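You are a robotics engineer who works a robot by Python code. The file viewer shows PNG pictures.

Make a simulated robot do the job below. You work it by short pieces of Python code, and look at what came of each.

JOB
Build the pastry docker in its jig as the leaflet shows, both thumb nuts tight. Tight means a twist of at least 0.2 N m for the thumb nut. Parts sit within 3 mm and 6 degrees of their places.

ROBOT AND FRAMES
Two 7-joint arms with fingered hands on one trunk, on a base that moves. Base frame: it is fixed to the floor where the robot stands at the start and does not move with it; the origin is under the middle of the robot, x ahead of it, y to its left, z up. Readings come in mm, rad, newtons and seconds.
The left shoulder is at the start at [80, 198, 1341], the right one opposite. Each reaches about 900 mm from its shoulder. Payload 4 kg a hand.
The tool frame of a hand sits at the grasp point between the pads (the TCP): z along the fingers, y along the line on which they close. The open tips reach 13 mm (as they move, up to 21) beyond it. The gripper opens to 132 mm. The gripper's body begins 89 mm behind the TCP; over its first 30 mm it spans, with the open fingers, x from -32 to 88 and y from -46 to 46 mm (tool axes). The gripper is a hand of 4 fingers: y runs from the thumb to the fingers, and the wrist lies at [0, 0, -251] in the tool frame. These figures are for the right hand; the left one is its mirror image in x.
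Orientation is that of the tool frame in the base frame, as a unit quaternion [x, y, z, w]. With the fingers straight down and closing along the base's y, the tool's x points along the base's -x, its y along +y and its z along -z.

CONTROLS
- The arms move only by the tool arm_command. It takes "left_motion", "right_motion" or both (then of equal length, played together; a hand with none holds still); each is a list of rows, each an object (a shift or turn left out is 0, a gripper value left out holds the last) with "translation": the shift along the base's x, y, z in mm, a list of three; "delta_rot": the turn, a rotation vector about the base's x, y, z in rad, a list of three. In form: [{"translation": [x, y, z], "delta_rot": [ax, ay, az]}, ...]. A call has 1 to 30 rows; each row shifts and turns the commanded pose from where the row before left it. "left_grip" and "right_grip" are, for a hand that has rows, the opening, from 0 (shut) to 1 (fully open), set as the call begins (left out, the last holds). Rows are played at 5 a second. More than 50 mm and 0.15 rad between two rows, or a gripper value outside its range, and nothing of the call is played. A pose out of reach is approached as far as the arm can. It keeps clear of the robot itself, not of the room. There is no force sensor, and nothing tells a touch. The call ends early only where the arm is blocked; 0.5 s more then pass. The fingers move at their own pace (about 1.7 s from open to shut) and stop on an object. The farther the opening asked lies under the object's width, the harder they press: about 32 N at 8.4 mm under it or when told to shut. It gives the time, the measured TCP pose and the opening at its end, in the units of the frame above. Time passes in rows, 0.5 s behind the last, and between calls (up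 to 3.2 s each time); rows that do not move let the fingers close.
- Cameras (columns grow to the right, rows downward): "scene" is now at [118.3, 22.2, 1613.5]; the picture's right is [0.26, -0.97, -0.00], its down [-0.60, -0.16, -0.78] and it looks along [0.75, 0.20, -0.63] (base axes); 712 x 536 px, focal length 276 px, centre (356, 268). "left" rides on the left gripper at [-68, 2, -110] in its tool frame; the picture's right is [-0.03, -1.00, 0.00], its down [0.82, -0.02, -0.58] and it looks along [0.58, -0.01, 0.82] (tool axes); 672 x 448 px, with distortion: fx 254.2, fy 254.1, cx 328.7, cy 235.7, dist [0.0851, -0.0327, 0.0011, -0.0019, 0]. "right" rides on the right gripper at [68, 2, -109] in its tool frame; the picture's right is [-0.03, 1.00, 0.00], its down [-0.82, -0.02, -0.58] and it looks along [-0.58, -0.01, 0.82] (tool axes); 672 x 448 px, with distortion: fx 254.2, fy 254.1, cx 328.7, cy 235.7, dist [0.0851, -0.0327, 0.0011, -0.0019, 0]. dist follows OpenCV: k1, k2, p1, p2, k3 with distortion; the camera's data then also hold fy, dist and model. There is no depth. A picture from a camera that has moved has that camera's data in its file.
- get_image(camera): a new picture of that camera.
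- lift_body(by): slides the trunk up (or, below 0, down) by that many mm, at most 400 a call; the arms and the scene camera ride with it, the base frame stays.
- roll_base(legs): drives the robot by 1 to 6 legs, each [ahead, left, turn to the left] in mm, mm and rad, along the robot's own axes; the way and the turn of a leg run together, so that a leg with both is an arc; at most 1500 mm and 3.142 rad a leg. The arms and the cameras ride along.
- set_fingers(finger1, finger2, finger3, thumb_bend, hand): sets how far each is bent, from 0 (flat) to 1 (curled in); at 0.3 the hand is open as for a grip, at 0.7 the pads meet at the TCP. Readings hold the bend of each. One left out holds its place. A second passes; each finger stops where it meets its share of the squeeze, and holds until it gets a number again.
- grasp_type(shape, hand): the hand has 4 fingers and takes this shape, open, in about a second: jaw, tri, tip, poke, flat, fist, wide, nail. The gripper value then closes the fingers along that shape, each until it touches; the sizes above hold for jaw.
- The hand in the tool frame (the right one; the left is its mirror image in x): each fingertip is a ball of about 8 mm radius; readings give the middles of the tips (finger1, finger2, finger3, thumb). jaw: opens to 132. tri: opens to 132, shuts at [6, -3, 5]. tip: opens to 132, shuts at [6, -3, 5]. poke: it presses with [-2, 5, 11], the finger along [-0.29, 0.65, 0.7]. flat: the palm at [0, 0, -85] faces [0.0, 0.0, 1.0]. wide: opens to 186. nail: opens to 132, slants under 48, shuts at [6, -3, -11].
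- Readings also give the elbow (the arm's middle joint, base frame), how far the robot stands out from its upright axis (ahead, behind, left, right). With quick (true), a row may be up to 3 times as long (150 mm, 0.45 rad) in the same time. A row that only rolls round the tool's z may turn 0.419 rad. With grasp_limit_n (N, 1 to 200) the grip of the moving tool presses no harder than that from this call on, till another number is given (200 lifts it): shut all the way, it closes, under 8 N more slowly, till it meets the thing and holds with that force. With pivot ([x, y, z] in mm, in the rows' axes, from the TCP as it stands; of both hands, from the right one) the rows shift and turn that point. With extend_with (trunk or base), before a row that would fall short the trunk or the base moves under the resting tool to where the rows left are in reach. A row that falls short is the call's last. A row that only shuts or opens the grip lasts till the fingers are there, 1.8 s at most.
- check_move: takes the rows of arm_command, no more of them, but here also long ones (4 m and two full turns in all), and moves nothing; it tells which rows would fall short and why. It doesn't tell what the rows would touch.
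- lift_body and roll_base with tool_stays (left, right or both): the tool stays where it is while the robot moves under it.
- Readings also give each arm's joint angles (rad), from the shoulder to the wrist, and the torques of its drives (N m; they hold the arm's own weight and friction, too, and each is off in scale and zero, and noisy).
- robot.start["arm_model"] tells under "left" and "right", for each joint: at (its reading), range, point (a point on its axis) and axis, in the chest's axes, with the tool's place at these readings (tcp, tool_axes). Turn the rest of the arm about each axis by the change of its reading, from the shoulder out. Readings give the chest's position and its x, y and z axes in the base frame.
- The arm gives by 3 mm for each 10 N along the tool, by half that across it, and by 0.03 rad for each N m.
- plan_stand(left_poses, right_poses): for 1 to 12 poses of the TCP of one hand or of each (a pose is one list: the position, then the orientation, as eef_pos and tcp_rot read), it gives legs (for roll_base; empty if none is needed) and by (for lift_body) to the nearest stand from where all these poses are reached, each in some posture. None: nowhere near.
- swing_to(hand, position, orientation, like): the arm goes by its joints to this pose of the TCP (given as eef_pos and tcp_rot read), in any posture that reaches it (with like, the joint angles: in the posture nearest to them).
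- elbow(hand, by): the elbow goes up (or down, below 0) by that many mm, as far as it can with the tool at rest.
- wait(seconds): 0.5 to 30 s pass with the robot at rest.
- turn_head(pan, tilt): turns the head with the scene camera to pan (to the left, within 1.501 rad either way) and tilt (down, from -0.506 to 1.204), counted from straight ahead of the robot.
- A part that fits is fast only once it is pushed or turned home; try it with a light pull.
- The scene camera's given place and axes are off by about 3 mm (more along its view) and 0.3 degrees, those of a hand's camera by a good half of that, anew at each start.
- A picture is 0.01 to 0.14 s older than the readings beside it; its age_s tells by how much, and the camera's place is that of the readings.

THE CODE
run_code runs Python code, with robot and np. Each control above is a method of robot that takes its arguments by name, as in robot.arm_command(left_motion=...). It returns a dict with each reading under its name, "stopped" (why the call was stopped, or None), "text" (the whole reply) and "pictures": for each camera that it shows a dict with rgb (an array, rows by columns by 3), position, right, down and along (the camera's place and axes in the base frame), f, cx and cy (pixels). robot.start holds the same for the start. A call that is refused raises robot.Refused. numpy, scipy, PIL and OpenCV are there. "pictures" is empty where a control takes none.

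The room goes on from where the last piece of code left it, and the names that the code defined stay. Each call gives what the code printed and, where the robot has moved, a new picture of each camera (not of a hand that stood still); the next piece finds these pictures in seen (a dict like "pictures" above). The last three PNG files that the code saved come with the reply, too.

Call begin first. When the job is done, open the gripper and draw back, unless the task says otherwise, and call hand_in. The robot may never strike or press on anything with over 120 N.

Request:
begin()

```text
The code runs in /workdir/runs/start0.
t: 0.0
left_eef_pos: [608.1, 188.7, 985.9]
left_tcp_rot: [0.0, 1.0, 0.0, 0.0]
left_grip_width: 131.8
left_shape: jaw
left_bend: [0.3, 0.3, 0.3, 0.3]
left_fingertips: [[-18.7, 74.0, 4.7], [18.0, 74.0, 5.4], [18.1, -74.2, 5.4], [-18.2, -74.5, 4.6]]
left_joint angles: [-0.017, 0.473, 0.518, 1.065, 1.267, -2.831, 2.855]
left_joint torques: [-0.77, 14.86, 12.92, 5.33, 0.01, -0.08, -0.23]
left_elbow: [319.3, 194.2, 1129.7]
right_eef_pos: [593.4, -227.2, 1020.9]
right_tcp_rot: [0.0, 1.0, 0.0, -0.002]
right_grip_width: 132.2
right_shape: jaw
right_bend: [0.3, 0.3, 0.3, 0.3]
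right_fingertips: [[18.6, 73.4, 4.6], [-17.3, 73.8, 4.8], [-18.4, -74.0, 5.5], [18.6, -73.8, 5.1]]
right_joint angles: [0.058, 0.328, 0.916, 0.819, 1.841, 2.866, 0.213]
right_joint torques: [-1.12, 12.55, 9.73, 10.57, -0.06, -0.16, -0.14]
right_elbow: [304.3, -209.6, 1160.0]
trunk travel left (down, up): [-750.0, 90.0]
robot x, y, heading: [-1.1, -0.6, -0.0]
stands out: [702.0, 275.0, 275.0, 310.0]
chest position: [5.0, -0.5, 1340.4]
chest axes: [[1.0, 0.0, -0.0033], [0.0, 1.0, 0.0001], [0.0033, -0.0001, 1.0]]
head pan, tilt: [0.264, 0.674]
at 0 s; pictures: scene, right, left
```

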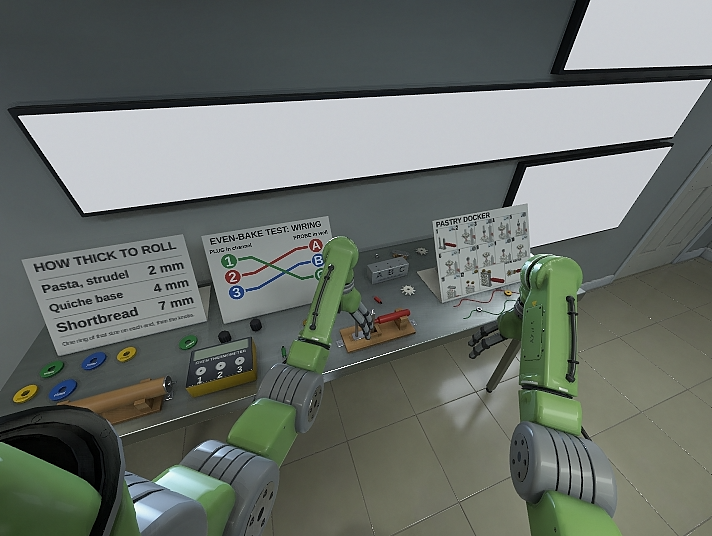

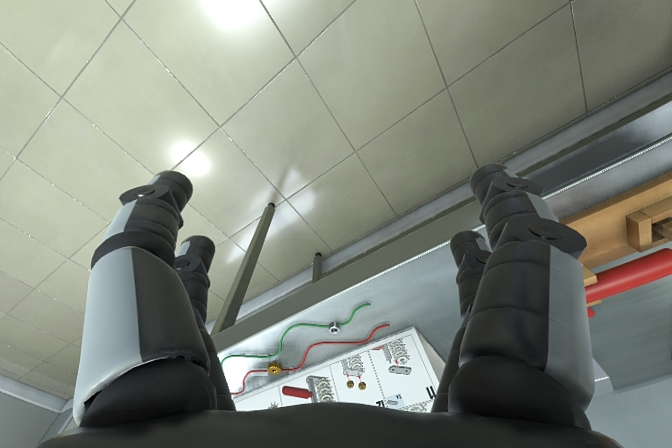

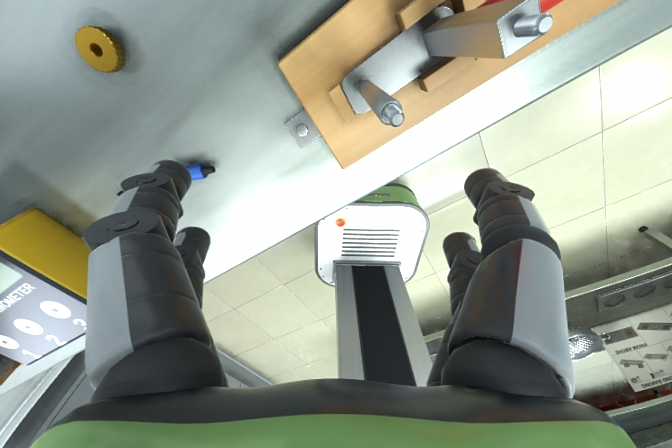

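```python
import numpy as np, cv2, json
from PIL import Image
print(robot.start.keys())
p=robot.start['pictures']
for k in p: print(k,{a:b for a,b in p[k].items() if a!='rgb'})
print(robot.start['arm_model'])
def crop(pic,x0,y0,x1,y1,s=4,name='c.png'):
    im=pic['rgb'] if isinstance(pic,dict) else pic
    c=cv2.resize(im[y0:y1,x0:x1],None,fx=s,fy=s,interpolation=cv2.INTER_CUBIC)
    Image.fromarray(c).save(name)
crop(p['scene'],300,190,560,370,5,'a.png')
```

```text
dict_keys(['stopped', 'text', 't', 'left_eef_pos', 'left_tcp_rot', 'left_grip_width', 'left_shape', 'left_bend', 'left_fingertips', 'left_joint angles', 'left_joint torques', 'left_elbow', 'right_eef_pos', 'right_tcp_rot', 'right_grip_width', 'right_shape', 'right_bend', 'right_fingertips', 'right_joint angles', 'right_joint torques', 'right_elbow', 'trunk travel left (down, up)', 'robot x, y, heading', 'stands out', 'chest position', 'chest axes', 'head pan, tilt', 'pictures', 'arm_model'])
scene {'position': array([ 118.3,   22.2, 1613.5]), 'right': array([ 0.2607, -0.9654, -0.001 ]), 'down': array([-0.6047, -0.1625, -0.7797]), 'along': array([ 0.7526,  0.2039, -0.6261]), 'f': 276.4, 'cx': 356.0, 'cy': 268.0, 'age_s': 0.041}
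right {'position': array([ 526.4, -227.7, 1130. ]), 'right': array([ 2.560e-02,  9.997e-01, -5.000e-04]), 'down': array([ 0.8176, -0.0206,  0.5753]), 'along': array([ 0.5751, -0.0151, -0.8179]), 'f': 254.2, 'cx': 328.7, 'cy': 235.7, 'fy': 254.1, 'dist': array([ 0.0851, -0.0327,  0.0011, -0.0019,  0.    ]), 'model': 'radial', 'age_s': 0.043}
left {'position': array([ 676. ,  188.4, 1096.3]), 'right': array([ 2.490e-02, -9.997e-01, -2.000e-04]), 'down': array([-0.8158, -0.0204,  0.5779]), 'along': array([-0.5778, -0.0142, -0.8161]), 'f': 254.2, 'cx': 328.7, 'cy': 235.7, 'fy': 254.1, 'dist': array([ 0.0851, -0.0327,  0.0011, -0.0019,  0.    ]), 'model': 'radial', 'age_s': 0.033}
{'left': {'at': [-0.01833, 0.47316, 0.51819, 1.06483, 1.26641, -2.83057, 2.85553], 'range': [[-1.8675, 1.8675], [-1.15192, 2.16421], [-0.45379, 1.65806], [0.03491, 2.56563], [-2.86234, 2.86234], [-2.86234, 2.86234], [-3.00197, 3.00197]], 'point': [[75.3, 197.7, 100.4], [75.6, 197.7, 0.4], [152.6, 196.3, -148.9], [313.1, 193.3, -210.2], [416.2, 191.5, -196.1], [599.3, 188.1, -98.8], [599.8, 188.2, -168.7]], 'axis': [[-0.0033, 0.0001, 1.0], [-0.0182, -0.9998, 0.0001], [-0.0182, -0.9998, 0.0001], [-0.0182, -0.9998, 0.0001], [-0.8828, 0.0161, -0.4694], [-0.834, -0.2443, 0.4947], [-0.0065, -0.0004, 1.0]], 'slides': [False, False, False, False, False, False, False], 'tcp': [601.0, 188.2, -350.1], 'tool_axes': [[-1.0, 0.0004, -0.0065], [0.0004, 1.0, 0.0004], [0.0065, 0.0004, -1.0]]}, 'right': {'at': [0.05829, 0.3283, 0.91682, 0.81873, 1.8415, 2.86583, 0.21223], 'range': [[-1.8675, 1.8675], [-1.15192, 2.16421], [-0.45379, 1.65806], [0.03491, 2.56563], [-2.86234, 2.86234], [-2.86234, 2.86234], [-3.00197, 3.00197]], 'point': [[75.3, -197.4, 100.5], [75.6, -197.4, 0.4], [130.2, -200.6, -158.4], [300.6, -210.5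, -177.4], [403.5, -216.5, -162.6], [585.6, -227.2, -63.8], [586.0, -227.2, -133.8]], 'axis': [[0.0033, -0.0001, -1.0], [-0.0583, -0.9983, -0.0001], [-0.0583, -0.9983, -0.0001], [-0.0583, -0.9983, -0.0001], [0.8778, -0.0513, 0.4762], [0.8492, 0.1824, -0.4955], [0.0055, -0.0001, -1.0]], 'slides': [False, False, False, False, False, False, False], 'tcp': [587.0, -227.2, -315.1], 'tool_axes': [[-1.0, -0.0001, -0.0055], [-0.0001, 1.0, -0.0001], [0.0055, -0.0001, -1.0]]}}
at 0 s; pictures: a.png
```

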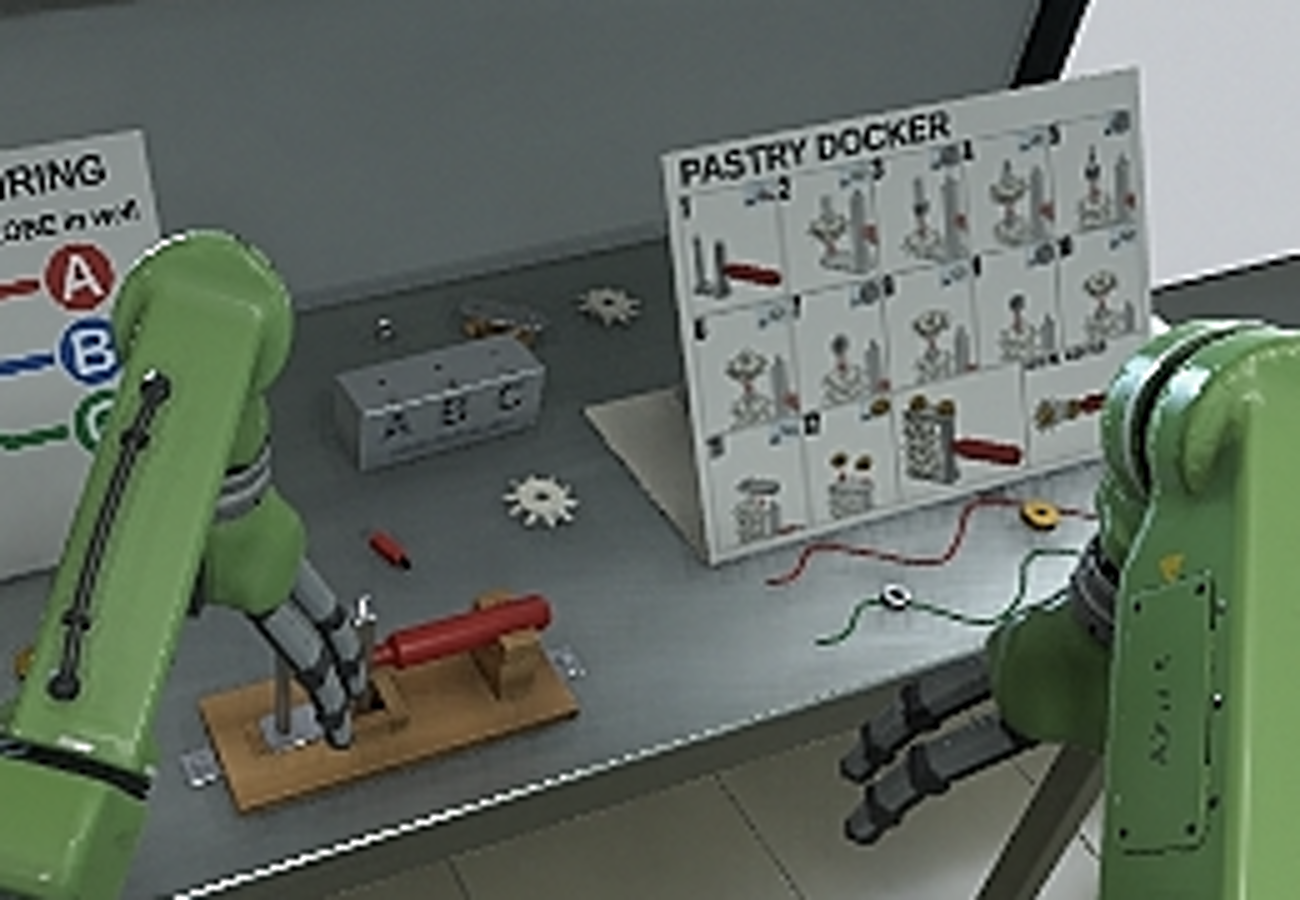

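```python
from scipy.spatial.transform import Rotation as Rot
np.set_printoptions(precision=3,suppress=True,linewidth=160)
def camR(pic): return np.array([pic['right'],pic['down'],pic['along']]).T
def Kof(pic): return np.array([[pic['f'],0,pic['cx']],[0,pic.get('fy',pic['f']),pic['cy']],[0,0,1.]])
def Dof(pic): return np.array(pic['dist']) if 'dist' in pic else np.zeros(5)
def ray(pic,u,v):
    n=cv2.undistortPointsIter(np.array([[[u,v]]],float),Kof(pic),Dof(pic),None,None,(3,50,1e-9))[0,0]
    d=camR(pic)@np.array([n[0],n[1],1]); return np.array(pic['position'],float),d/np.linalg.norm(d)
def onz(pic,u,v,z):
    o,d=ray(pic,u,v); return o+d*(z-o[2])/d[2]
def proj(pic,P):
    P=np.atleast_2d(np.array(P,float)); Q=(P-pic['position'])@np.linalg.inv(camR(pic)).T
    uv,_=cv2.projectPoints(Q,np.zeros(3),np.zeros(3),Kof(pic),Dof(pic)); uv=uv[:,0]
    return uv[0] if len(uv)==1 else uv
def tri(obs):
    A=np.zeros((3,3));b=np.zeros(3);rs=[]
    for pic,u,v in obs:
        o,d=ray(pic,u,v);M=np.eye(3)-np.outer(d,d);A+=M;b+=M@o;rs.append((o,M))
    X=np.linalg.solve(A,b); return X,[round(float(np.linalg.norm(M@(X-o))),1) for o,M in rs]
S=p['scene'];L=p['left'];R=p['right']
# board corners
print(tri([(S,300+200/5,190+703/5),(L,279,63)]))
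print(tri([(S,300+243/5,190+806/5),(L,343,166)]))
print(tri([(S,300+200/5,190+768/5),(L,301,129)]))
print(tri([(S,300+895/5,190+597/5),(R,334,327)]))
print(tri([(S,300+1040/5,190+513/5),(R,274,369)]))
crop(L,250,0,600,200,3,'a.png')
crop(R,200,280,460,420,4,'b.png')
```

```text
(array([667.591, 224.254, 879.459]), [1.8, 1.8])
(array([597.74 , 175.041, 881.608]), [0.9, 0.9])
(array([624.123, 211.247, 871.6  ]), [1.3, 1.3])
(array([ 899.75 , -228.709,  866.183]), [0.6, 0.6])
(array([1022.062, -344.911,  866.951]), [0.8, 0.8])
at 0 s; pictures: a.png, b.png
```

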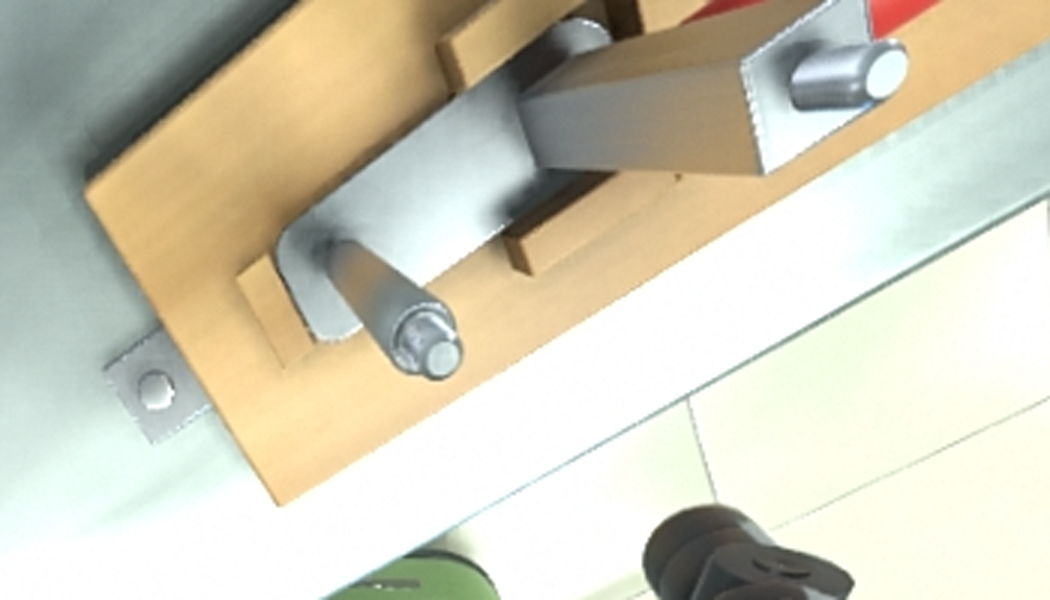

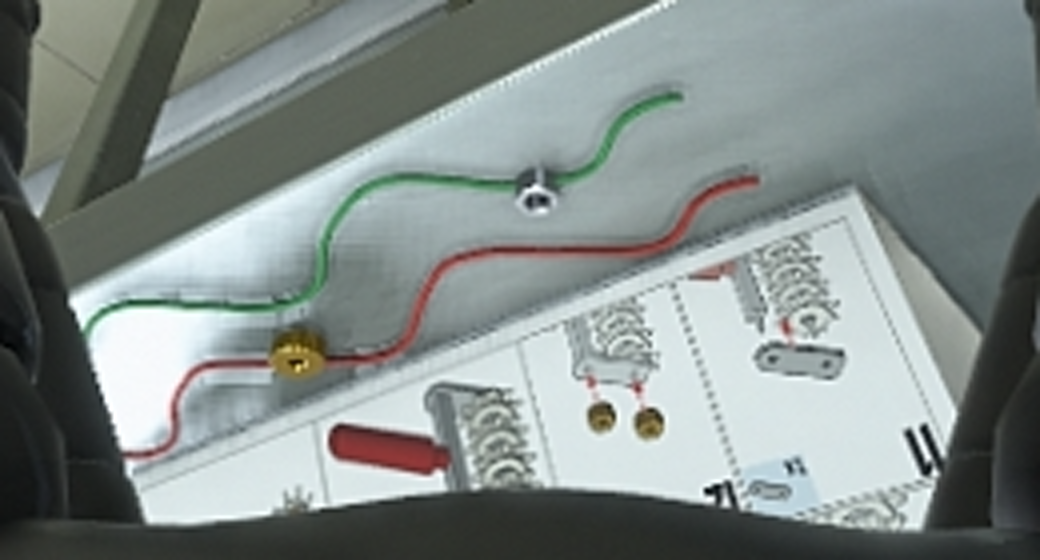

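```python
r=robot.arm_command(left_motion=[{"translation":[0,0,40]}]*4,right_motion=[{"translation":[0,0,30]}]*4)
print(r['text'])
for nm,uv in dict(e1=(150,429),e2=(470,330),e3=(335,368),back1=(360,252),back2=(430,238),leafL=(442,302),leafR=(520,282),wheel1=(408,290),wheel2=(422,251),ring=(377,255),plate=(400,253)).items():
    print(nm,onz(S,*uv,863))
```

```text
t: 2.0
left_eef_pos: [607.1, 188.1, 1149.2]
left_tcp_rot: [0.0, 1.0, 0.0, 0.0]
left_grip_width: 131.8
left_shape: jaw
left_bend: [0.3, 0.3, 0.3, 0.3]
left_fingertips: [[-18.7, 74.0, 4.7], [18.0, 74.0, 5.4], [18.1, -74.2, 5.4], [-18.2, -74.5, 4.6]]
left_joint angles: [-0.019, 0.518, 1.325, 0.208, 1.251, -2.815, 2.841]
left_joint torques: [-0.69, 15.47, 12.39, 5.56, -0.01, -0.04, -0.26]
left_elbow: [313.5, 194.3, 1293.5]
right_eef_pos: [590.7, -227.1, 1142.9]
right_tcp_rot: [0.0, 1.0, 0.0, -0.002]
right_grip_width: 132.2
right_shape: jaw
right_bend: [0.3, 0.3, 0.3, 0.3]
right_fingertips: [[18.6, 73.4, 4.6], [-17.3, 73.8, 4.8], [-18.4, -74.0, 5.5], [18.6, -73.8, 5.1]]
right_joint angles: [0.058, 0.415, 1.398, 0.255, 1.826, 2.883, 0.197]
right_joint torques: [-1.56, 13.62, 8.85, 10.97, -0.17, -0.1, -0.06]
right_elbow: [301.5, -209.7, 1284.2]
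left joints allow a turn about the tool's z of: [5.76, -0.175]
right joints allow a turn about the tool's z of: [2.793, -3.316]
trunk travel left (down, up): [-750.0, 90.0]
robot x, y, heading: [-1.1, -0.6, -0.0]
stands out: [701.0, 275.0, 275.0, 310.0]
chest position: [4.5, 0.8, 1360.1]
chest axes: [[1.0, 0.0, -0.003], [0.0, 1.0, 0.0001], [0.003, -0.0001, 1.0]]
head pan, tilt: [0.264, 0.674]
e1 [261.563 598.363 863.   ]
e2 [ 796.76  -193.869  863.   ]
e3 [543.102 202.74  863.   ]
back1 [1140.588  279.698  863.   ]
back2 [1348.532  -28.957  863.   ]
leafL [907.252 -98.81  863.   ]
leafR [1105.907 -402.676  863.   ]
wheel1 [939.851  32.386 863.   ]
wheel2 [1223.896    0.624  863.   ]
ring [1137.863  198.136  863.   ]
plate [1181.073   98.076  863.   ]
at 2 s; pictures: scene, right, left
```

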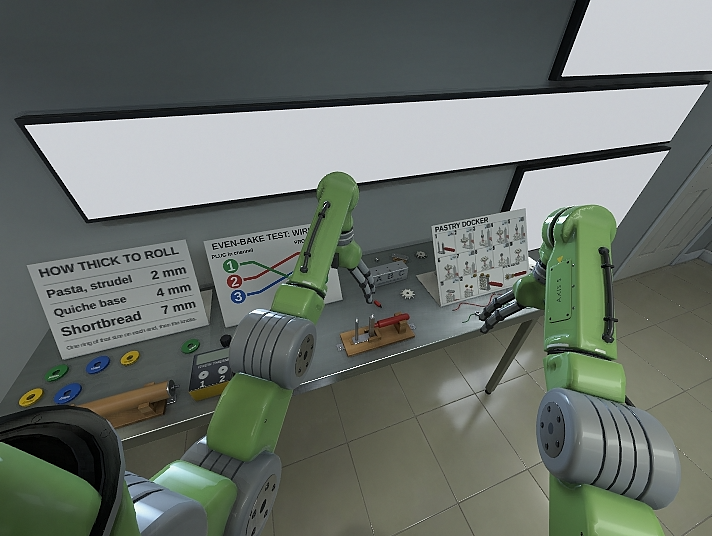

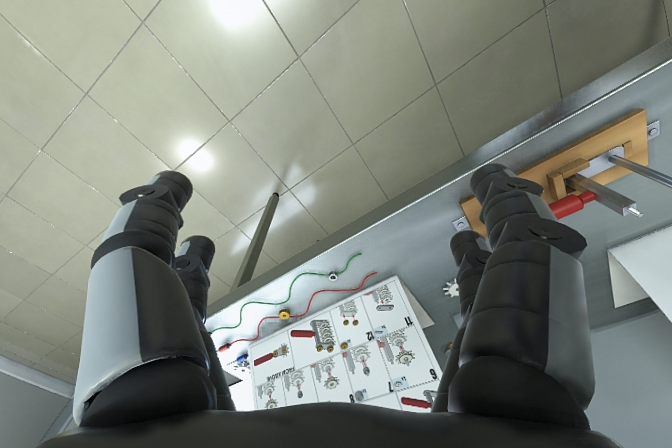

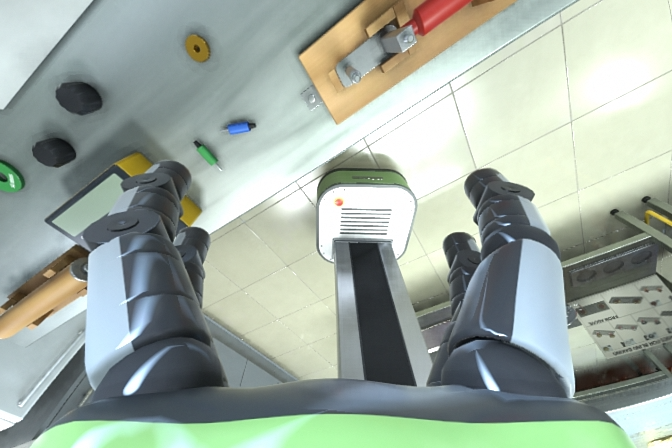

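```python
def save(pic,name,s=1):
    im=pic['rgb'] if isinstance(pic,dict) else pic
    if s!=1: im=cv2.resize(im,None,fx=s,fy=s,interpolation=cv2.INTER_CUBIC)
    Image.fromarray(im).save(name)
r=robot.turn_head(pan=1.45,tilt=0.6); A1=r['pictures']['scene']; save(A1,'a.png',1.6)
r=robot.turn_head(pan=-1.45,tilt=0.6); A2=r['pictures']['scene']; save(A2,'b.png',1.6)
r=robot.turn_head(pan=0.0,tilt=0.7); A3=r['pictures']['scene']; save(A3,'c.png',1.6)
```

```text
Traceback (most recent call last):
  File "code4", line 6, in <module>
    r=robot.turn_head(pan=1.45,tilt=0.6); A1=r['pictures']['scene']; save(A1,'a.png',1.6)
                                             ~~~~~~~~~~~~~^^^^^^^^^
KeyError: 'scene'
at 4 s; pictures: scene
```

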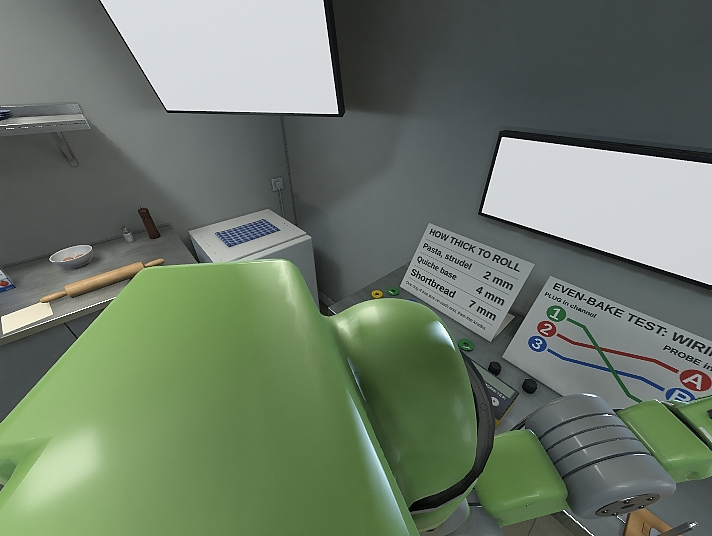

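```python
def img(cam):
    r=robot.get_image(camera=cam); return r['pictures'][cam]
r=robot.turn_head(pan=-1.45,tilt=0.5); print(r['text']); A2=img('scene'); save(A2,'b.png',1.6)
r=robot.turn_head(pan=0.0,tilt=0.7); A3=img('scene'); save(A3,'c.png',1.6)
```

```text
t: 6.7
left_eef_pos: [606.8, 187.5, 1150.8]
left_tcp_rot: [0.0, 1.0, 0.0, -0.001]
left_grip_width: 131.8
left_shape: jaw
left_bend: [0.3, 0.3, 0.3, 0.3]
left_fingertips: [[-18.7, 74.0, 4.7], [18.0, 74.0, 5.4], [18.1, -74.2, 5.4], [-18.2, -74.5, 4.6]]
left_joint angles: [-0.019, 0.522, 1.323, 0.208, 1.251, -2.813, 2.841]
left_joint torques: [-0.59, 14.9, 12.64, 5.43, 0.02, -0.07, -0.22]
left_elbow: [315.8, 191.9, 1294.0]
right_eef_pos: [591.8, -226.2, 1141.3]
right_tcp_rot: [0.0, 1.0, 0.0, -0.002]
right_grip_width: 132.2
right_shape: jaw
right_bend: [0.3, 0.3, 0.3, 0.3]
right_fingertips: [[18.6, 73.4, 4.6], [-17.3, 73.8, 4.8], [-18.4, -74.0, 5.5], [18.6, -73.8, 5.1]]
right_joint angles: [0.058, 0.419, 1.395, 0.253, 1.826, 2.883, 0.197]
right_joint torques: [-1.85, 12.55, 9.62, 10.88, -0.11, -0.02, -0.04]
right_elbow: [301.5, -209.7, 1284.2]
trunk travel left (down, up): [-770.0, 70.0]
robot x, y, heading: [-1.1, -0.6, -0.0]
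stands out: [702.0, 275.0, 275.0, 309.0]
chest position: [5.0, 0.7, 1360.1]
chest axes: [[1.0, 0.0, -0.0033], [0.0, 1.0, 0.0002], [0.0033, -0.0002, 1.0]]
head pan, tilt: [-1.45, 0.499]
at 9 s; pictures: scene, b.png, c.png
```

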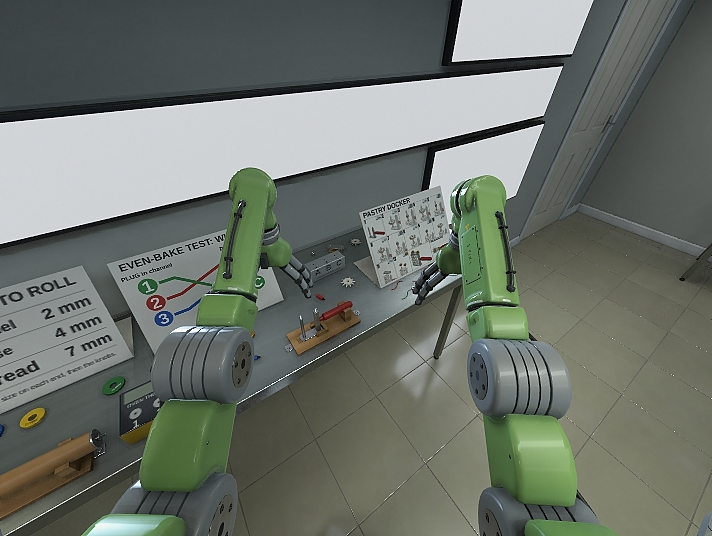

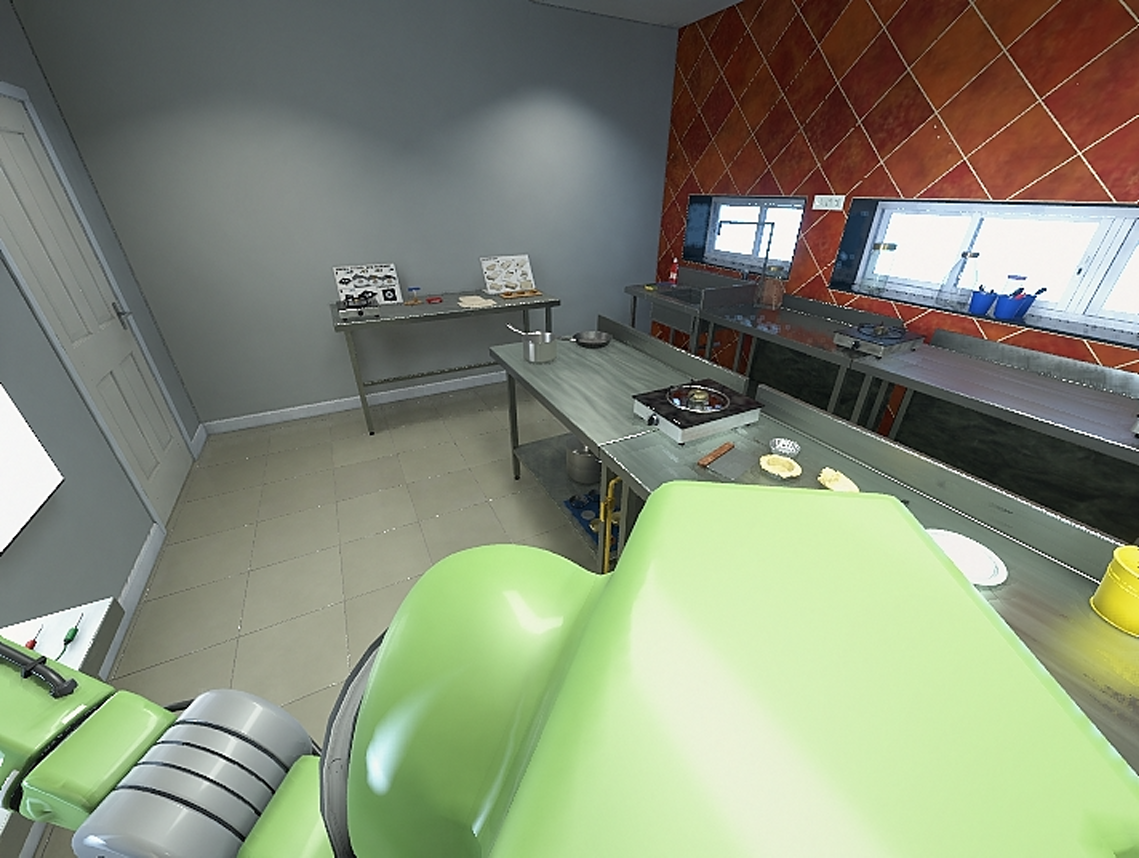

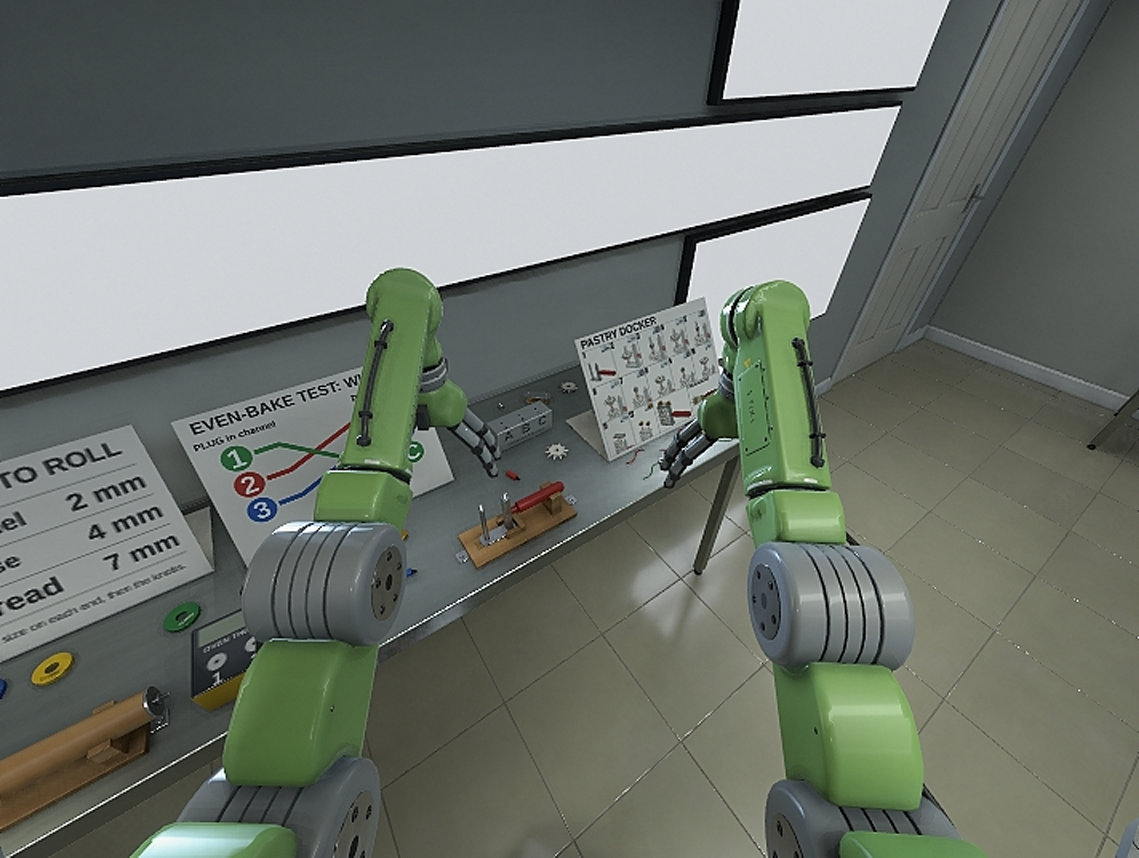

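```python
TH=0.594
U=np.array([np.cos(TH),np.sin(TH),0]);V=np.array([-np.sin(TH),np.cos(TH),0]);Z=np.array([0,0,1.])
def uvz(P): return np.array([P@U,P@V,P[2]])
def W(u,v,z): return u*U+v*V+z*Z
for q in [(490,347),(600,445),(650,490)]:
    print(uvz(onz(A2,q[0]/1.6,q[1]/1.6,880)))
for nm,a,b in [('leaf TL',(300+663/5,190+153/5),(574/1.6,339/1.6)),('leaf TR',(300+1137/5,190+68/5),(705/1.6,297/1.6))]:
    o,d=ray(S,*a); 
    for u in (740,760,780,800): print(nm,uvz(o+d*(u-o@U)/(d@U)))
for nm,uv in dict(wireBL=(224,323),leafL=(442,302),leafR=(520,282),wheel1=(408,290),wheel2=(422,251),ring=(377,255),plate=(400,253),back=(360,252),jig=(375,335)).items():
    print(nm,uvz(onz(S,*uv,863)))
print('leg',uvz(onz(S,489,391,0)))
```

```text
[ -693.617 -2384.131   880.   ]
[ -696.61  -1205.372   880.   ]
[-696.016 -919.786  880.   ]
leaf TL [ 740.    -509.246 1199.672]
leaf TL [ 760.    -523.905 1186.525]
leaf TL [ 780.    -538.565 1173.378]
leaf TL [ 800.    -553.224 1160.231]
leaf TR [ 740.    -874.841 1198.217]
leaf TR [ 760.    -901.115 1185.024]
leaf TR [ 780.    -927.389 1171.83 ]
leaf TR [ 800.    -953.663 1158.637]
wireBL [855.271 182.939 863.   ]
leafL [ 696.546 -589.656  863.   ]
leafR [ 691.105 -952.656  863.   ]
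wheel1 [ 796.988 -499.178  863.   ]
wheel2 [1014.603 -684.474  863.   ]
ring [1053.85  -472.642  863.   ]
plate [1033.656 -579.747  863.   ]
back [1101.756 -406.576  863.   ]
jig [ 637.079 -294.433  863.   ]
leg [  637.982 -1069.95     -0.   ]
at 9 s; pictures: none, as the robot has not moved
```

```python
last=robot.arm_command(left_motion=[{"translation":[-40,20,0]}]*3,right_motion=[{"translation":[-36,-15,0]}]*3)
last=robot.roll_base(legs=[[0,0,TH],[50,-560,0]])
print(last['text'])
last=robot.turn_head(pan=0,tilt=0.75)
B1=img('scene'); crop(B1,180,150,580,400,3,'a.png')
print({k:v for k,v in last.items() if k not in('text','pictures')})
```

```text
t: 14.8
left_eef_pos: [706.6, 45.6, 1148.1]
left_tcp_rot: [-0.299, 0.954, 0.0, 0.0]
left_grip_width: 131.8
left_shape: jaw
left_bend: [0.3, 0.3, 0.3, 0.3]
left_fingertips: [[-18.7, 74.0, 4.7], [18.0, 74.0, 5.4], [18.1, -74.2, 5.4], [-18.2, -74.5, 4.6]]
left_joint angles: [0.03, 0.248, 1.676, 0.138, 1.292, -2.857, 2.831]
left_joint torques: [-1.01, 12.71, 12.42, 5.11, 0.05, -0.01, -0.24]
left_elbow: [472.7, -127.3, 1288.9]
right_eef_pos: [959.6, -332.1, 1142.4]
right_tcp_rot: [-0.298, 0.955, -0.001, 0.0]
right_grip_width: 132.2
right_shape: jaw
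right_bend: [0.3, 0.3, 0.3, 0.3]
right_fingertips: [[18.6, 73.4, 4.6], [-17.3, 73.8, 4.8], [-18.4, -74.0, 5.5], [18.6, -73.8, 5.1]]
right_joint angles: [0.096, 0.208, 1.667, 0.192, 1.827, 2.882, 0.159]
right_joint torques: [-0.54, 11.05, 9.55, 11.13, -0.25, -0.18, -0.03]
right_elbow: [708.5, -474.4, 1279.9]
trunk travel left (down, up): [-770.0, 70.0]
robot x, y, heading: [370.8, -450.5, 0.601]
stands out: [651.0, 275.0, 297.0, 324.0]
chest position: [371.3, -443.5, 1359.2]
chest axes: [[0.8233, 0.5675, -0.0029], [-0.5675, 0.8233, -0.0016], [0.0015, 0.0029, 1.0]]
head pan, tilt: [0.0, 0.7]
{'stopped': None, 't': 15.9, 'left_eef_pos': [705.6, 43.0, 1148.6], 'left_tcp_rot': [-0.299, 0.954, 0.0, 0.0], 'left_grip_width': 131.8, 'left_shape': 'jaw', 'left_bend': [0.3, 0.3, 0.3, 0.3], 'left_fingertips': [[-18.7, 74.0, 4.7], [18.0, 74.0, 5.4], [18.1, -74.2, 5.4], [-18.2, -74.5, 4.6]], 'left_joint angles': [0.03, 0.248, 1.676, 0.138, 1.292, -2.857, 2.831], 'left_joint torques': [-0.62, 12.32, 12.42, 5.38, 0.0, -0.08, -0.22], 'left_elbow': [472.7, -127.3, 1288.9], 'right_eef_pos': [961.0, -334.6, 1141.1], 'right_tcp_rot': [-0.298, 0.955, 0.0, 0.0], 'right_grip_width': 132.2, 'right_shape': 'jaw', 'right_bend': [0.3, 0.3, 0.3, 0.3], 'right_fingertips': [[18.6, 73.4, 4.6], [-17.3, 73.8, 4.8], [-18.4, -74.0, 5.5], [18.6, -73.8, 5.1]], 'right_joint angles': [0.096, 0.208, 1.667, 0.192, 1.826, 2.882, 0.159], 'right_joint torques': [-1.33, 10.93, 9.87, 10.15, -0.2, -0.06, -0.15], 'right_elbow': [708.5, -474.4, 1279.9], 'trunk travel left (down, up)': [-770.0, 70.0], 'robot x, y, heading': [370.8, -450.6, 0.601], 'stands out': [651.0, 275.0, 295.0, 326.0], 'chest position': [371.8, -446.0, 1361.1], 'chest axes': [[0.8234, 0.5675, -0.0028], [-0.5675, 0.8234, 0.0003], [0.0025, 0.0014, 1.0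]], 'head pan, tilt': [0.0, 0.75]}
at 16 s; pictures: scene, right, left, a.png
```

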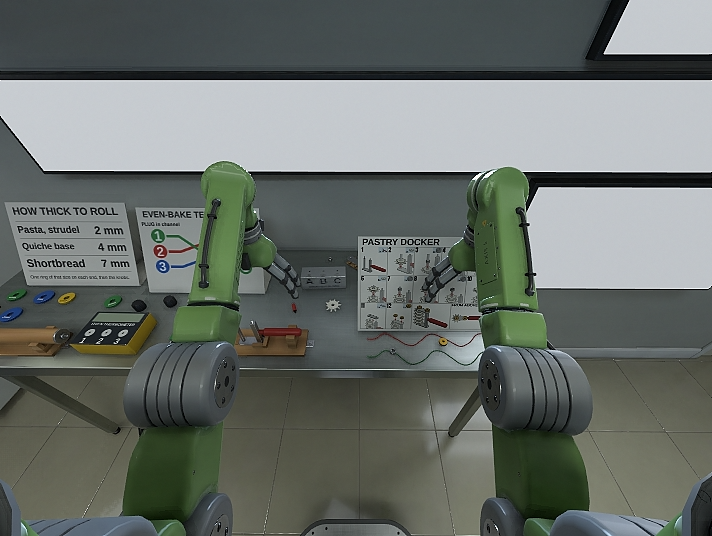

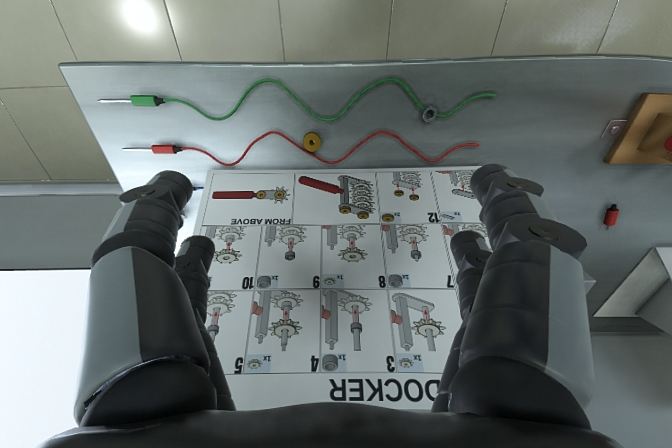

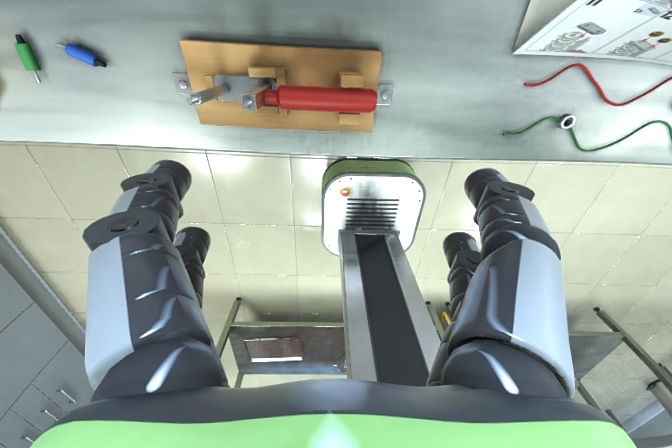

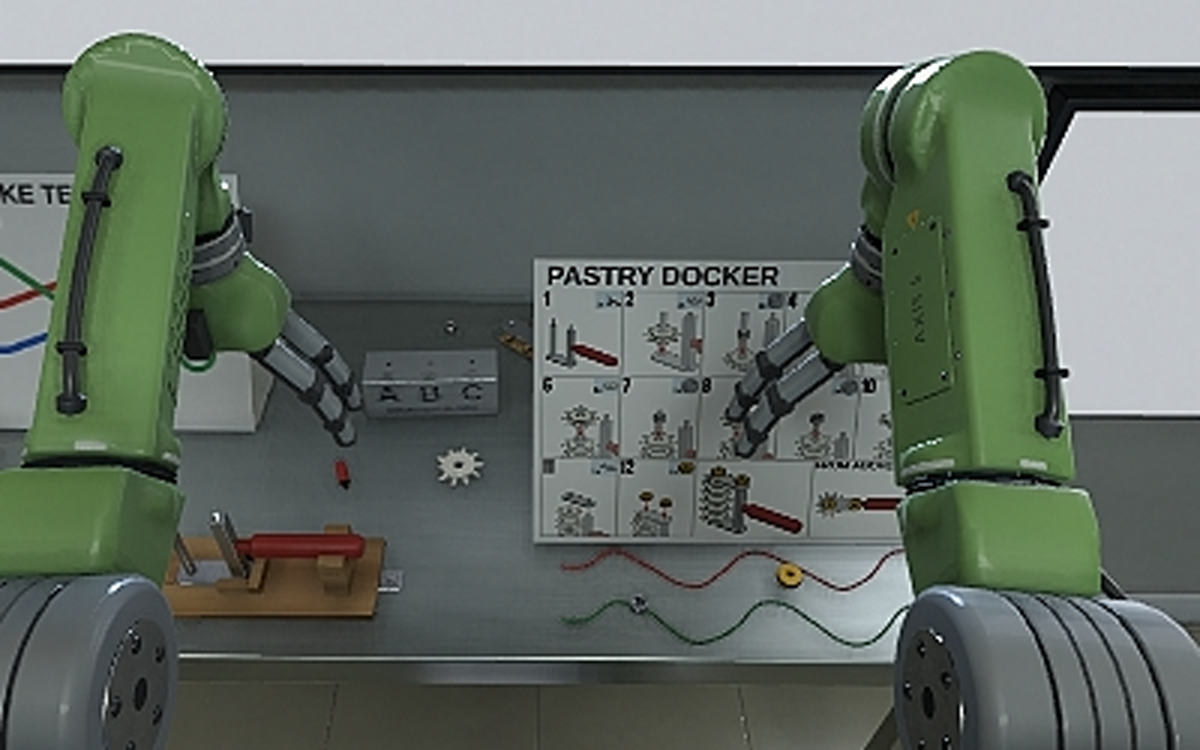

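```python
def state():
    global last
    last=robot.get_image(camera='scene') if False else last
    return last
def pose(h,r=None):
    r=r or last
    return np.array(r[h+'_eef_pos'],float),Rot.from_quat(r[h+'_tcp_rot'])
r=robot.get_image(camera='right'); print(r.keys()); print(r['text'])
P=r['pictures']['right']
im=P['rgb'][::-1,::-1].copy()
crop(im,170,30,490,290,4,'a.png')
crop(P,80,50,530,180,3,'b.png')
```

```text
dict_keys(['stopped', 'text', 'taken', 'pictures'])
taken
at 16 s; pictures: a.png, b.png
```

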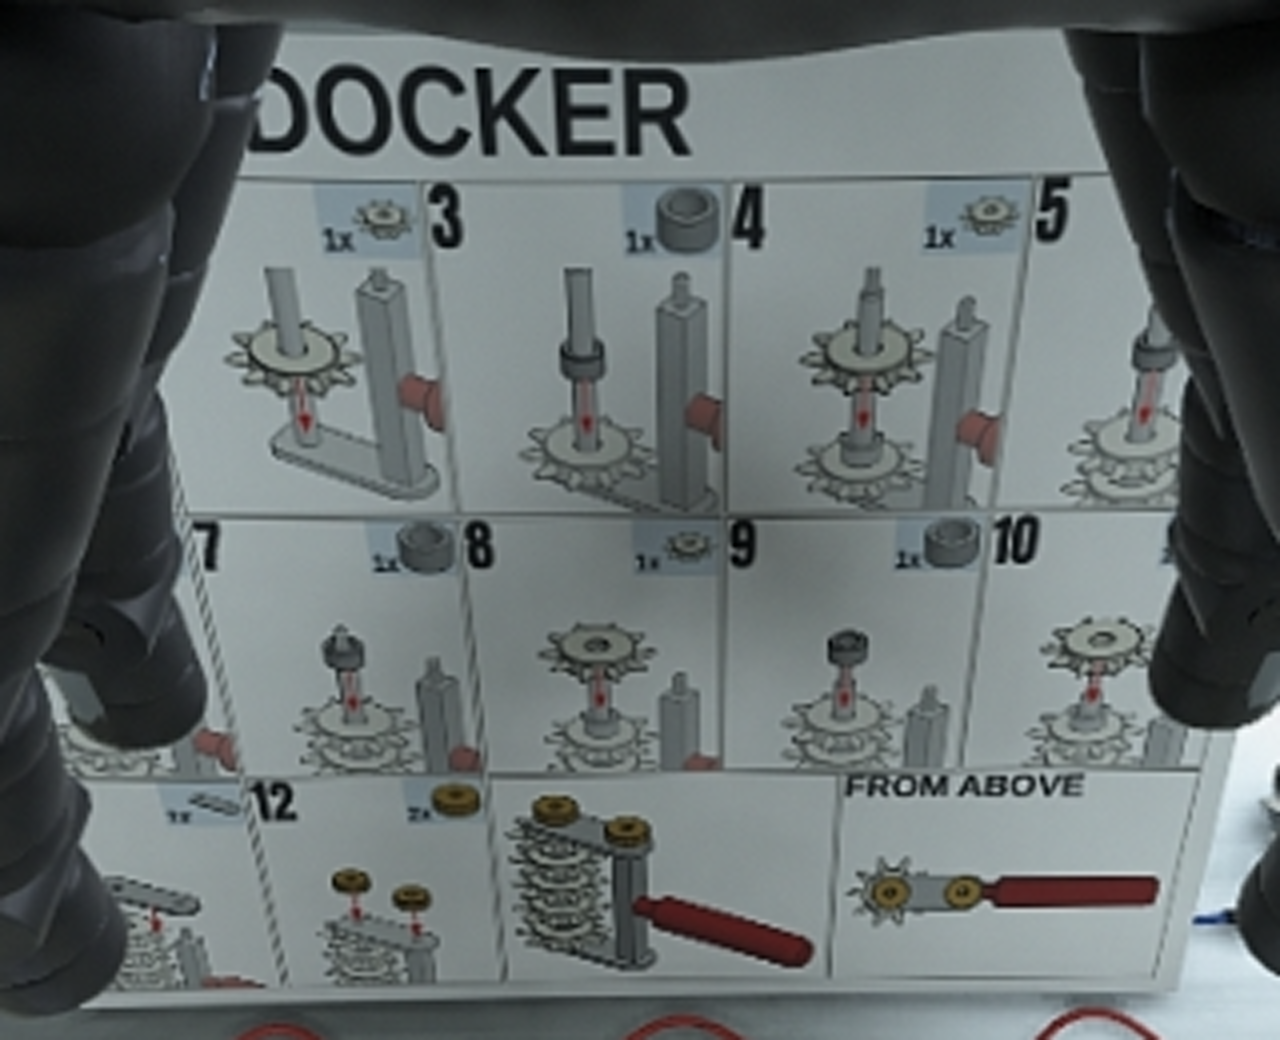

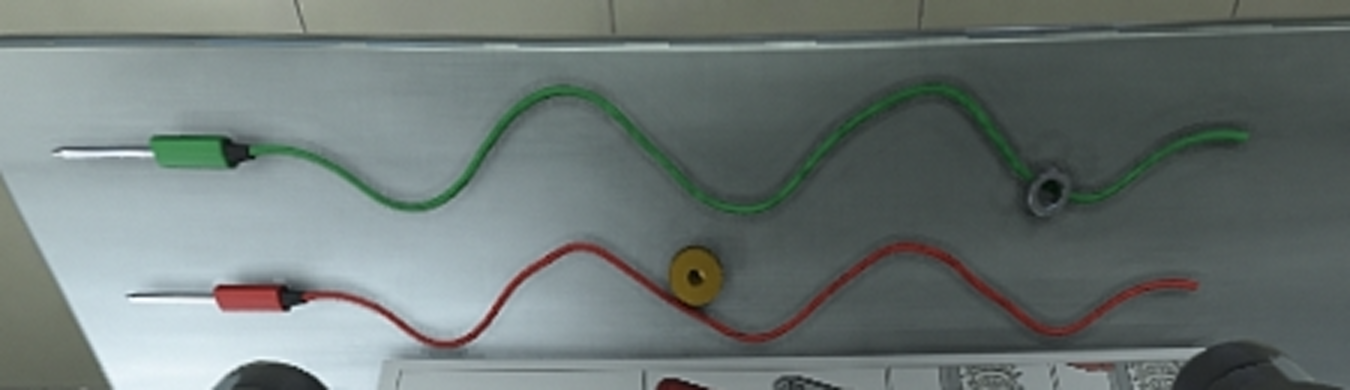

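```python
Rb=Rot.from_rotvec([0,0,TH])
R0=Rot.from_quat([0,1,0,0])
def Rd(yaw=0,pitch=0,roll=0):
    # yaw about up (deg); pitch>0 swings the fingers forward (+u); roll>0 swings them to the left (+v)
    return Rb*Rot.from_euler('x',roll,degrees=True)*Rot.from_euler('y',-pitch,degrees=True)*Rot.from_euler('z',yaw,degrees=True)*R0
def rows_to(dp,rv,step=40,astep=0.12,nmin=1):
    n=max(nmin,int(np.ceil(np.linalg.norm(dp)/step)),int(np.ceil(np.linalg.norm(rv)/astep)))
    return [{"translation":(np.array(dp)/n).tolist(),"delta_rot":(np.array(rv)/n).tolist()} for _ in range(n)]
def cmd(h,rows,grip=None,**kw):
    global last
    for i in range(0,len(rows),30):
        a={h+'_motion':rows[i:i+30]}
        if grip is not None: a[h+'_grip']=float(grip)
        last=robot.arm_command(**a,**kw)
        if last['stopped']: print('STOPPED',last['stopped']); break
    return last
def show(h):
    p_,R_=pose(h); M=(Rb.inv()*R_).as_matrix()
    print(h,'uvz',uvz(p_).round(1),'yaw %.1f'%np.degrees(np.arctan2(-M[1,0],-M[0,0])),'zax',M[:,2].round(3),'grip',last[h+'_grip_width'],'q',last[h+'_joint angles'],'chest',uvz(np.array(last['chest position'])).round(0))
def goto(h,P=None,R_=None,step=40,astep=0.12,grip=None,check=True,rv=None,**kw):
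    p0,r0=pose(h)
    dp=np.zeros(3) if P is None else W(*P)-p0
    if rv is None: rv=np.zeros(3) if R_ is None else (R_*r0.inv()).as_rotvec()
    return cmd(h,rows_to(dp,rv,step,astep),grip,**kw)
def rel(h,du=0,dv=0,dz=0,yaw=0,step=40,astep=0.12,grip=None,nmin=1,**kw):
    return cmd(h,rows_to(W(du,dv,dz),[0,0,np.radians(yaw)],step,astep,nmin),grip,**kw)
def chk(h,P,R_):
    p0,r0=pose(h)
    r=robot.check_move(**{h+'_motion':rows_to(W(*P)-p0,(R_*r0.inv()).as_rotvec(),100,0.3)}); print(r['text']); return r
def ortho(pic,u0,u1,v0,v1,z=863,s=2.0,grid=None):
    # top view: up=+u, right=-v
    us=u1-(np.arange(int((u1-u0)*s))+.5)/s; vs=v1-(np.arange(int((v1-v0)*s))+.5)/s
    vv,uu=np.meshgrid(vs,us); Pw=uu[...,None]*U+vv[...,None]*V+z*Z
    Q=(Pw-pic['position'])@np.linalg.inv(camR(pic)).T
    x=Q[...,0]/Q[...,2];y=Q[...,1]/Q[...,2];k1,k2,p1,p2,k3=Dof(pic);r2=x*x+y*y
    f=1+k1*r2+k2*r2*r2
    xd=x*f+2*p1*x*y+p2*(r2+2*x*x);yd=y*f+p1*(r2+2*y*y)+2*p2*x*y
    K=Kof(pic);mx=(K[0,0]*xd+K[0,2]).astype(np.float32);my=(K[1,1]*yd+K[1,2]).astype(np.float32)
    bad=(Q[...,2]<=0)|(r2>3.0); mx[bad]=-10
    o=cv2.remap(pic['rgb'],mx,my,cv2.INTER_CUBIC)
    if grid:
        for u in np.arange(np.ceil(u0/grid)*grid,u1,grid):
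            yy=int((u1-u)*s);cv2.line(o,(0,yy),(12,yy),(255,255,0),1);cv2.putText(o,str(int(u)),(14,yy+4),0,0.4,(255,255,0),1)
        for v in np.arange(np.ceil(v0/grid)*grid,v1,grid):
            xx=int((v1-v)*s);cv2.line(o,(xx,0),(xx,12),(255,255,0),1);cv2.putText(o,str(int(v)),(xx-14,24),0,0.4,(255,255,0),1)
    return o
show('left');show('right')
print(robot.check_move(left_motion=[{"delta_rot":[0,0,-np.pi]}])['text'])
rel('left',yaw=-180,astep=0.3); show('left'); print(last['text'])
```

```text
left uvz [ 608.8 -359.3 1148.6] yaw 0.8 zax [ 0.  0. -1.] grip 131.8 q [0.03, 0.248, 1.676, 0.138, 1.292, -2.857, 2.831] chest [  58. -578. 1361.]
right uvz [ 609.1 -815.1 1141.1] yaw 0.6 zax [ 0.  0. -1.] grip 132.2 q [0.096, 0.208, 1.667, 0.192, 1.826, 2.882, 0.159] chest [  58. -578. 1361.]
every row is in reach
left fingertips at the last pose, as now bent (base frame): [[734.0, -28.0, 1144.0], [763.0, -8.0, 1144.0], [680.0, 114.0, 1144.0], [650.0, 94.0, 1144.0]]
left uvz [ 608.8 -359.1 1148.4] yaw -179.5 zax [-0.002 -0.001 -1.   ] grip 131.8 q [0.031, 0.248, 1.665, 0.154, 1.318, -2.882, -0.288] chest [  58. -577. 1361.]
t: 18.7
left_eef_pos: [705.5, 43.1, 1148.4]
left_tcp_rot: [0.955, 0.297, -0.001, 0.001]
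left_grip_width: 131.8
left_shape: jaw
left_bend: [0.3, 0.3, 0.3, 0.3]
left_fingertips: [[-18.7, 74.0, 4.7], [18.0, 74.0, 5.4], [18.1, -74.2, 5.4], [-18.2, -74.5, 4.6]]
left_joint angles: [0.031, 0.248, 1.665, 0.154, 1.318, -2.882, -0.288]
left_joint torques: [-0.48, 12.72, 12.6, 5.67, 0.05, -0.09, -0.24]
left_elbow: [476.2, -127.9, 1287.1]
right_eef_pos: [960.7, -334.5, 1141.2]
right_tcp_rot: [-0.298, 0.955, 0.0, 0.0]
right_grip_width: 132.2
right_shape: jaw
right_bend: [0.3, 0.3, 0.3, 0.3]
right_fingertips: [[18.6, 73.4, 4.6], [-17.3, 73.8, 4.8], [-18.4, -74.0, 5.5], [18.6, -73.8, 5.1]]
right_joint angles: [0.096, 0.208, 1.667, 0.192, 1.826, 2.882, 0.159]
right_joint torques: [-1.48, 10.99, 9.38, 10.76, -0.13, -0.04, -0.06]
right_elbow: [708.5, -474.4, 1279.9]
left joints allow a turn about the tool's z of: [2.618, -3.316]
trunk travel left (down, up): [-770.0, 70.0]
robot x, y, heading: [370.8, -450.6, 0.601]
stands out: [612.0, 275.0, 295.0, 326.0]
chest position: [371.5, -445.8, 1361.1]
chest axes: [[0.8234, 0.5675, -0.0027], [-0.5675, 0.8234, 0.0001], [0.0023, 0.0014, 1.0]]
head pan, tilt: [0.0, 0.75]
at 19 s; pictures: scene, left
```

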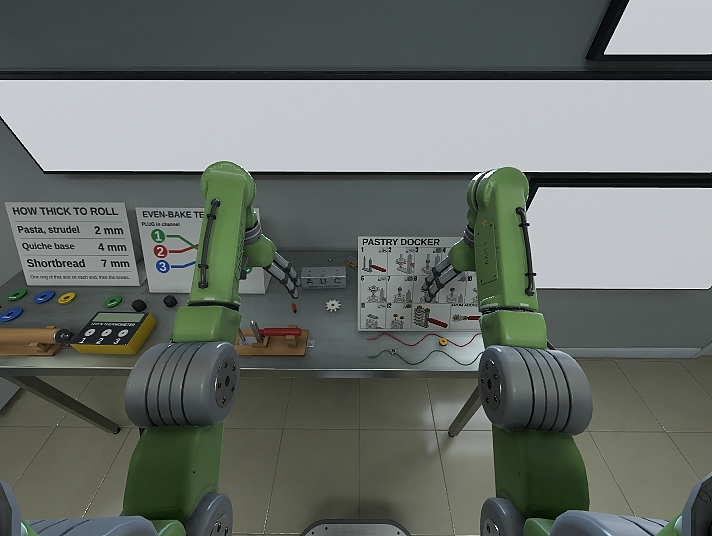

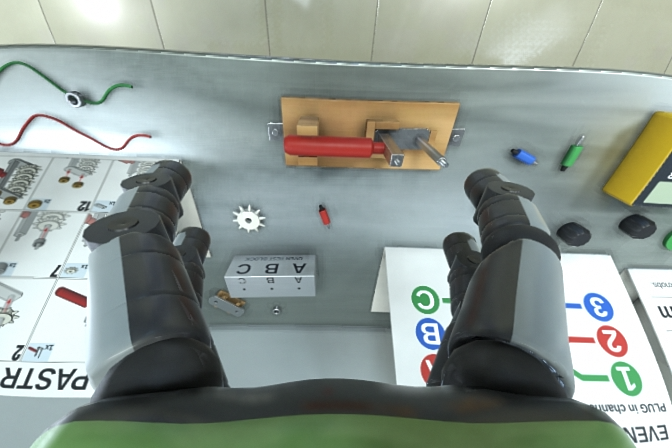

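```python
print('rear foot',uvz(onz(S,417,272,863)))
last=robot.lift_body(by=65)
goto('left',(600,-620,1170)); show('left')
P1=img('left'); im=P1['rgb'][::-1,::-1].copy()
crop(im,190,50,490,300,4,'a.png')
```

```text
rear foot [ 884.582 -586.975  863.   ]
left uvz [ 597.9 -617.9 1174.3] yaw -179.4 zax [-0.002  0.001 -1.   ] grip 131.8 q [-0.485, 0.429, 1.386, 0.168, 1.079, -2.618, -0.007] chest [  60. -579. 1416.]
at 22 s; pictures: scene, right, left, a.png
```

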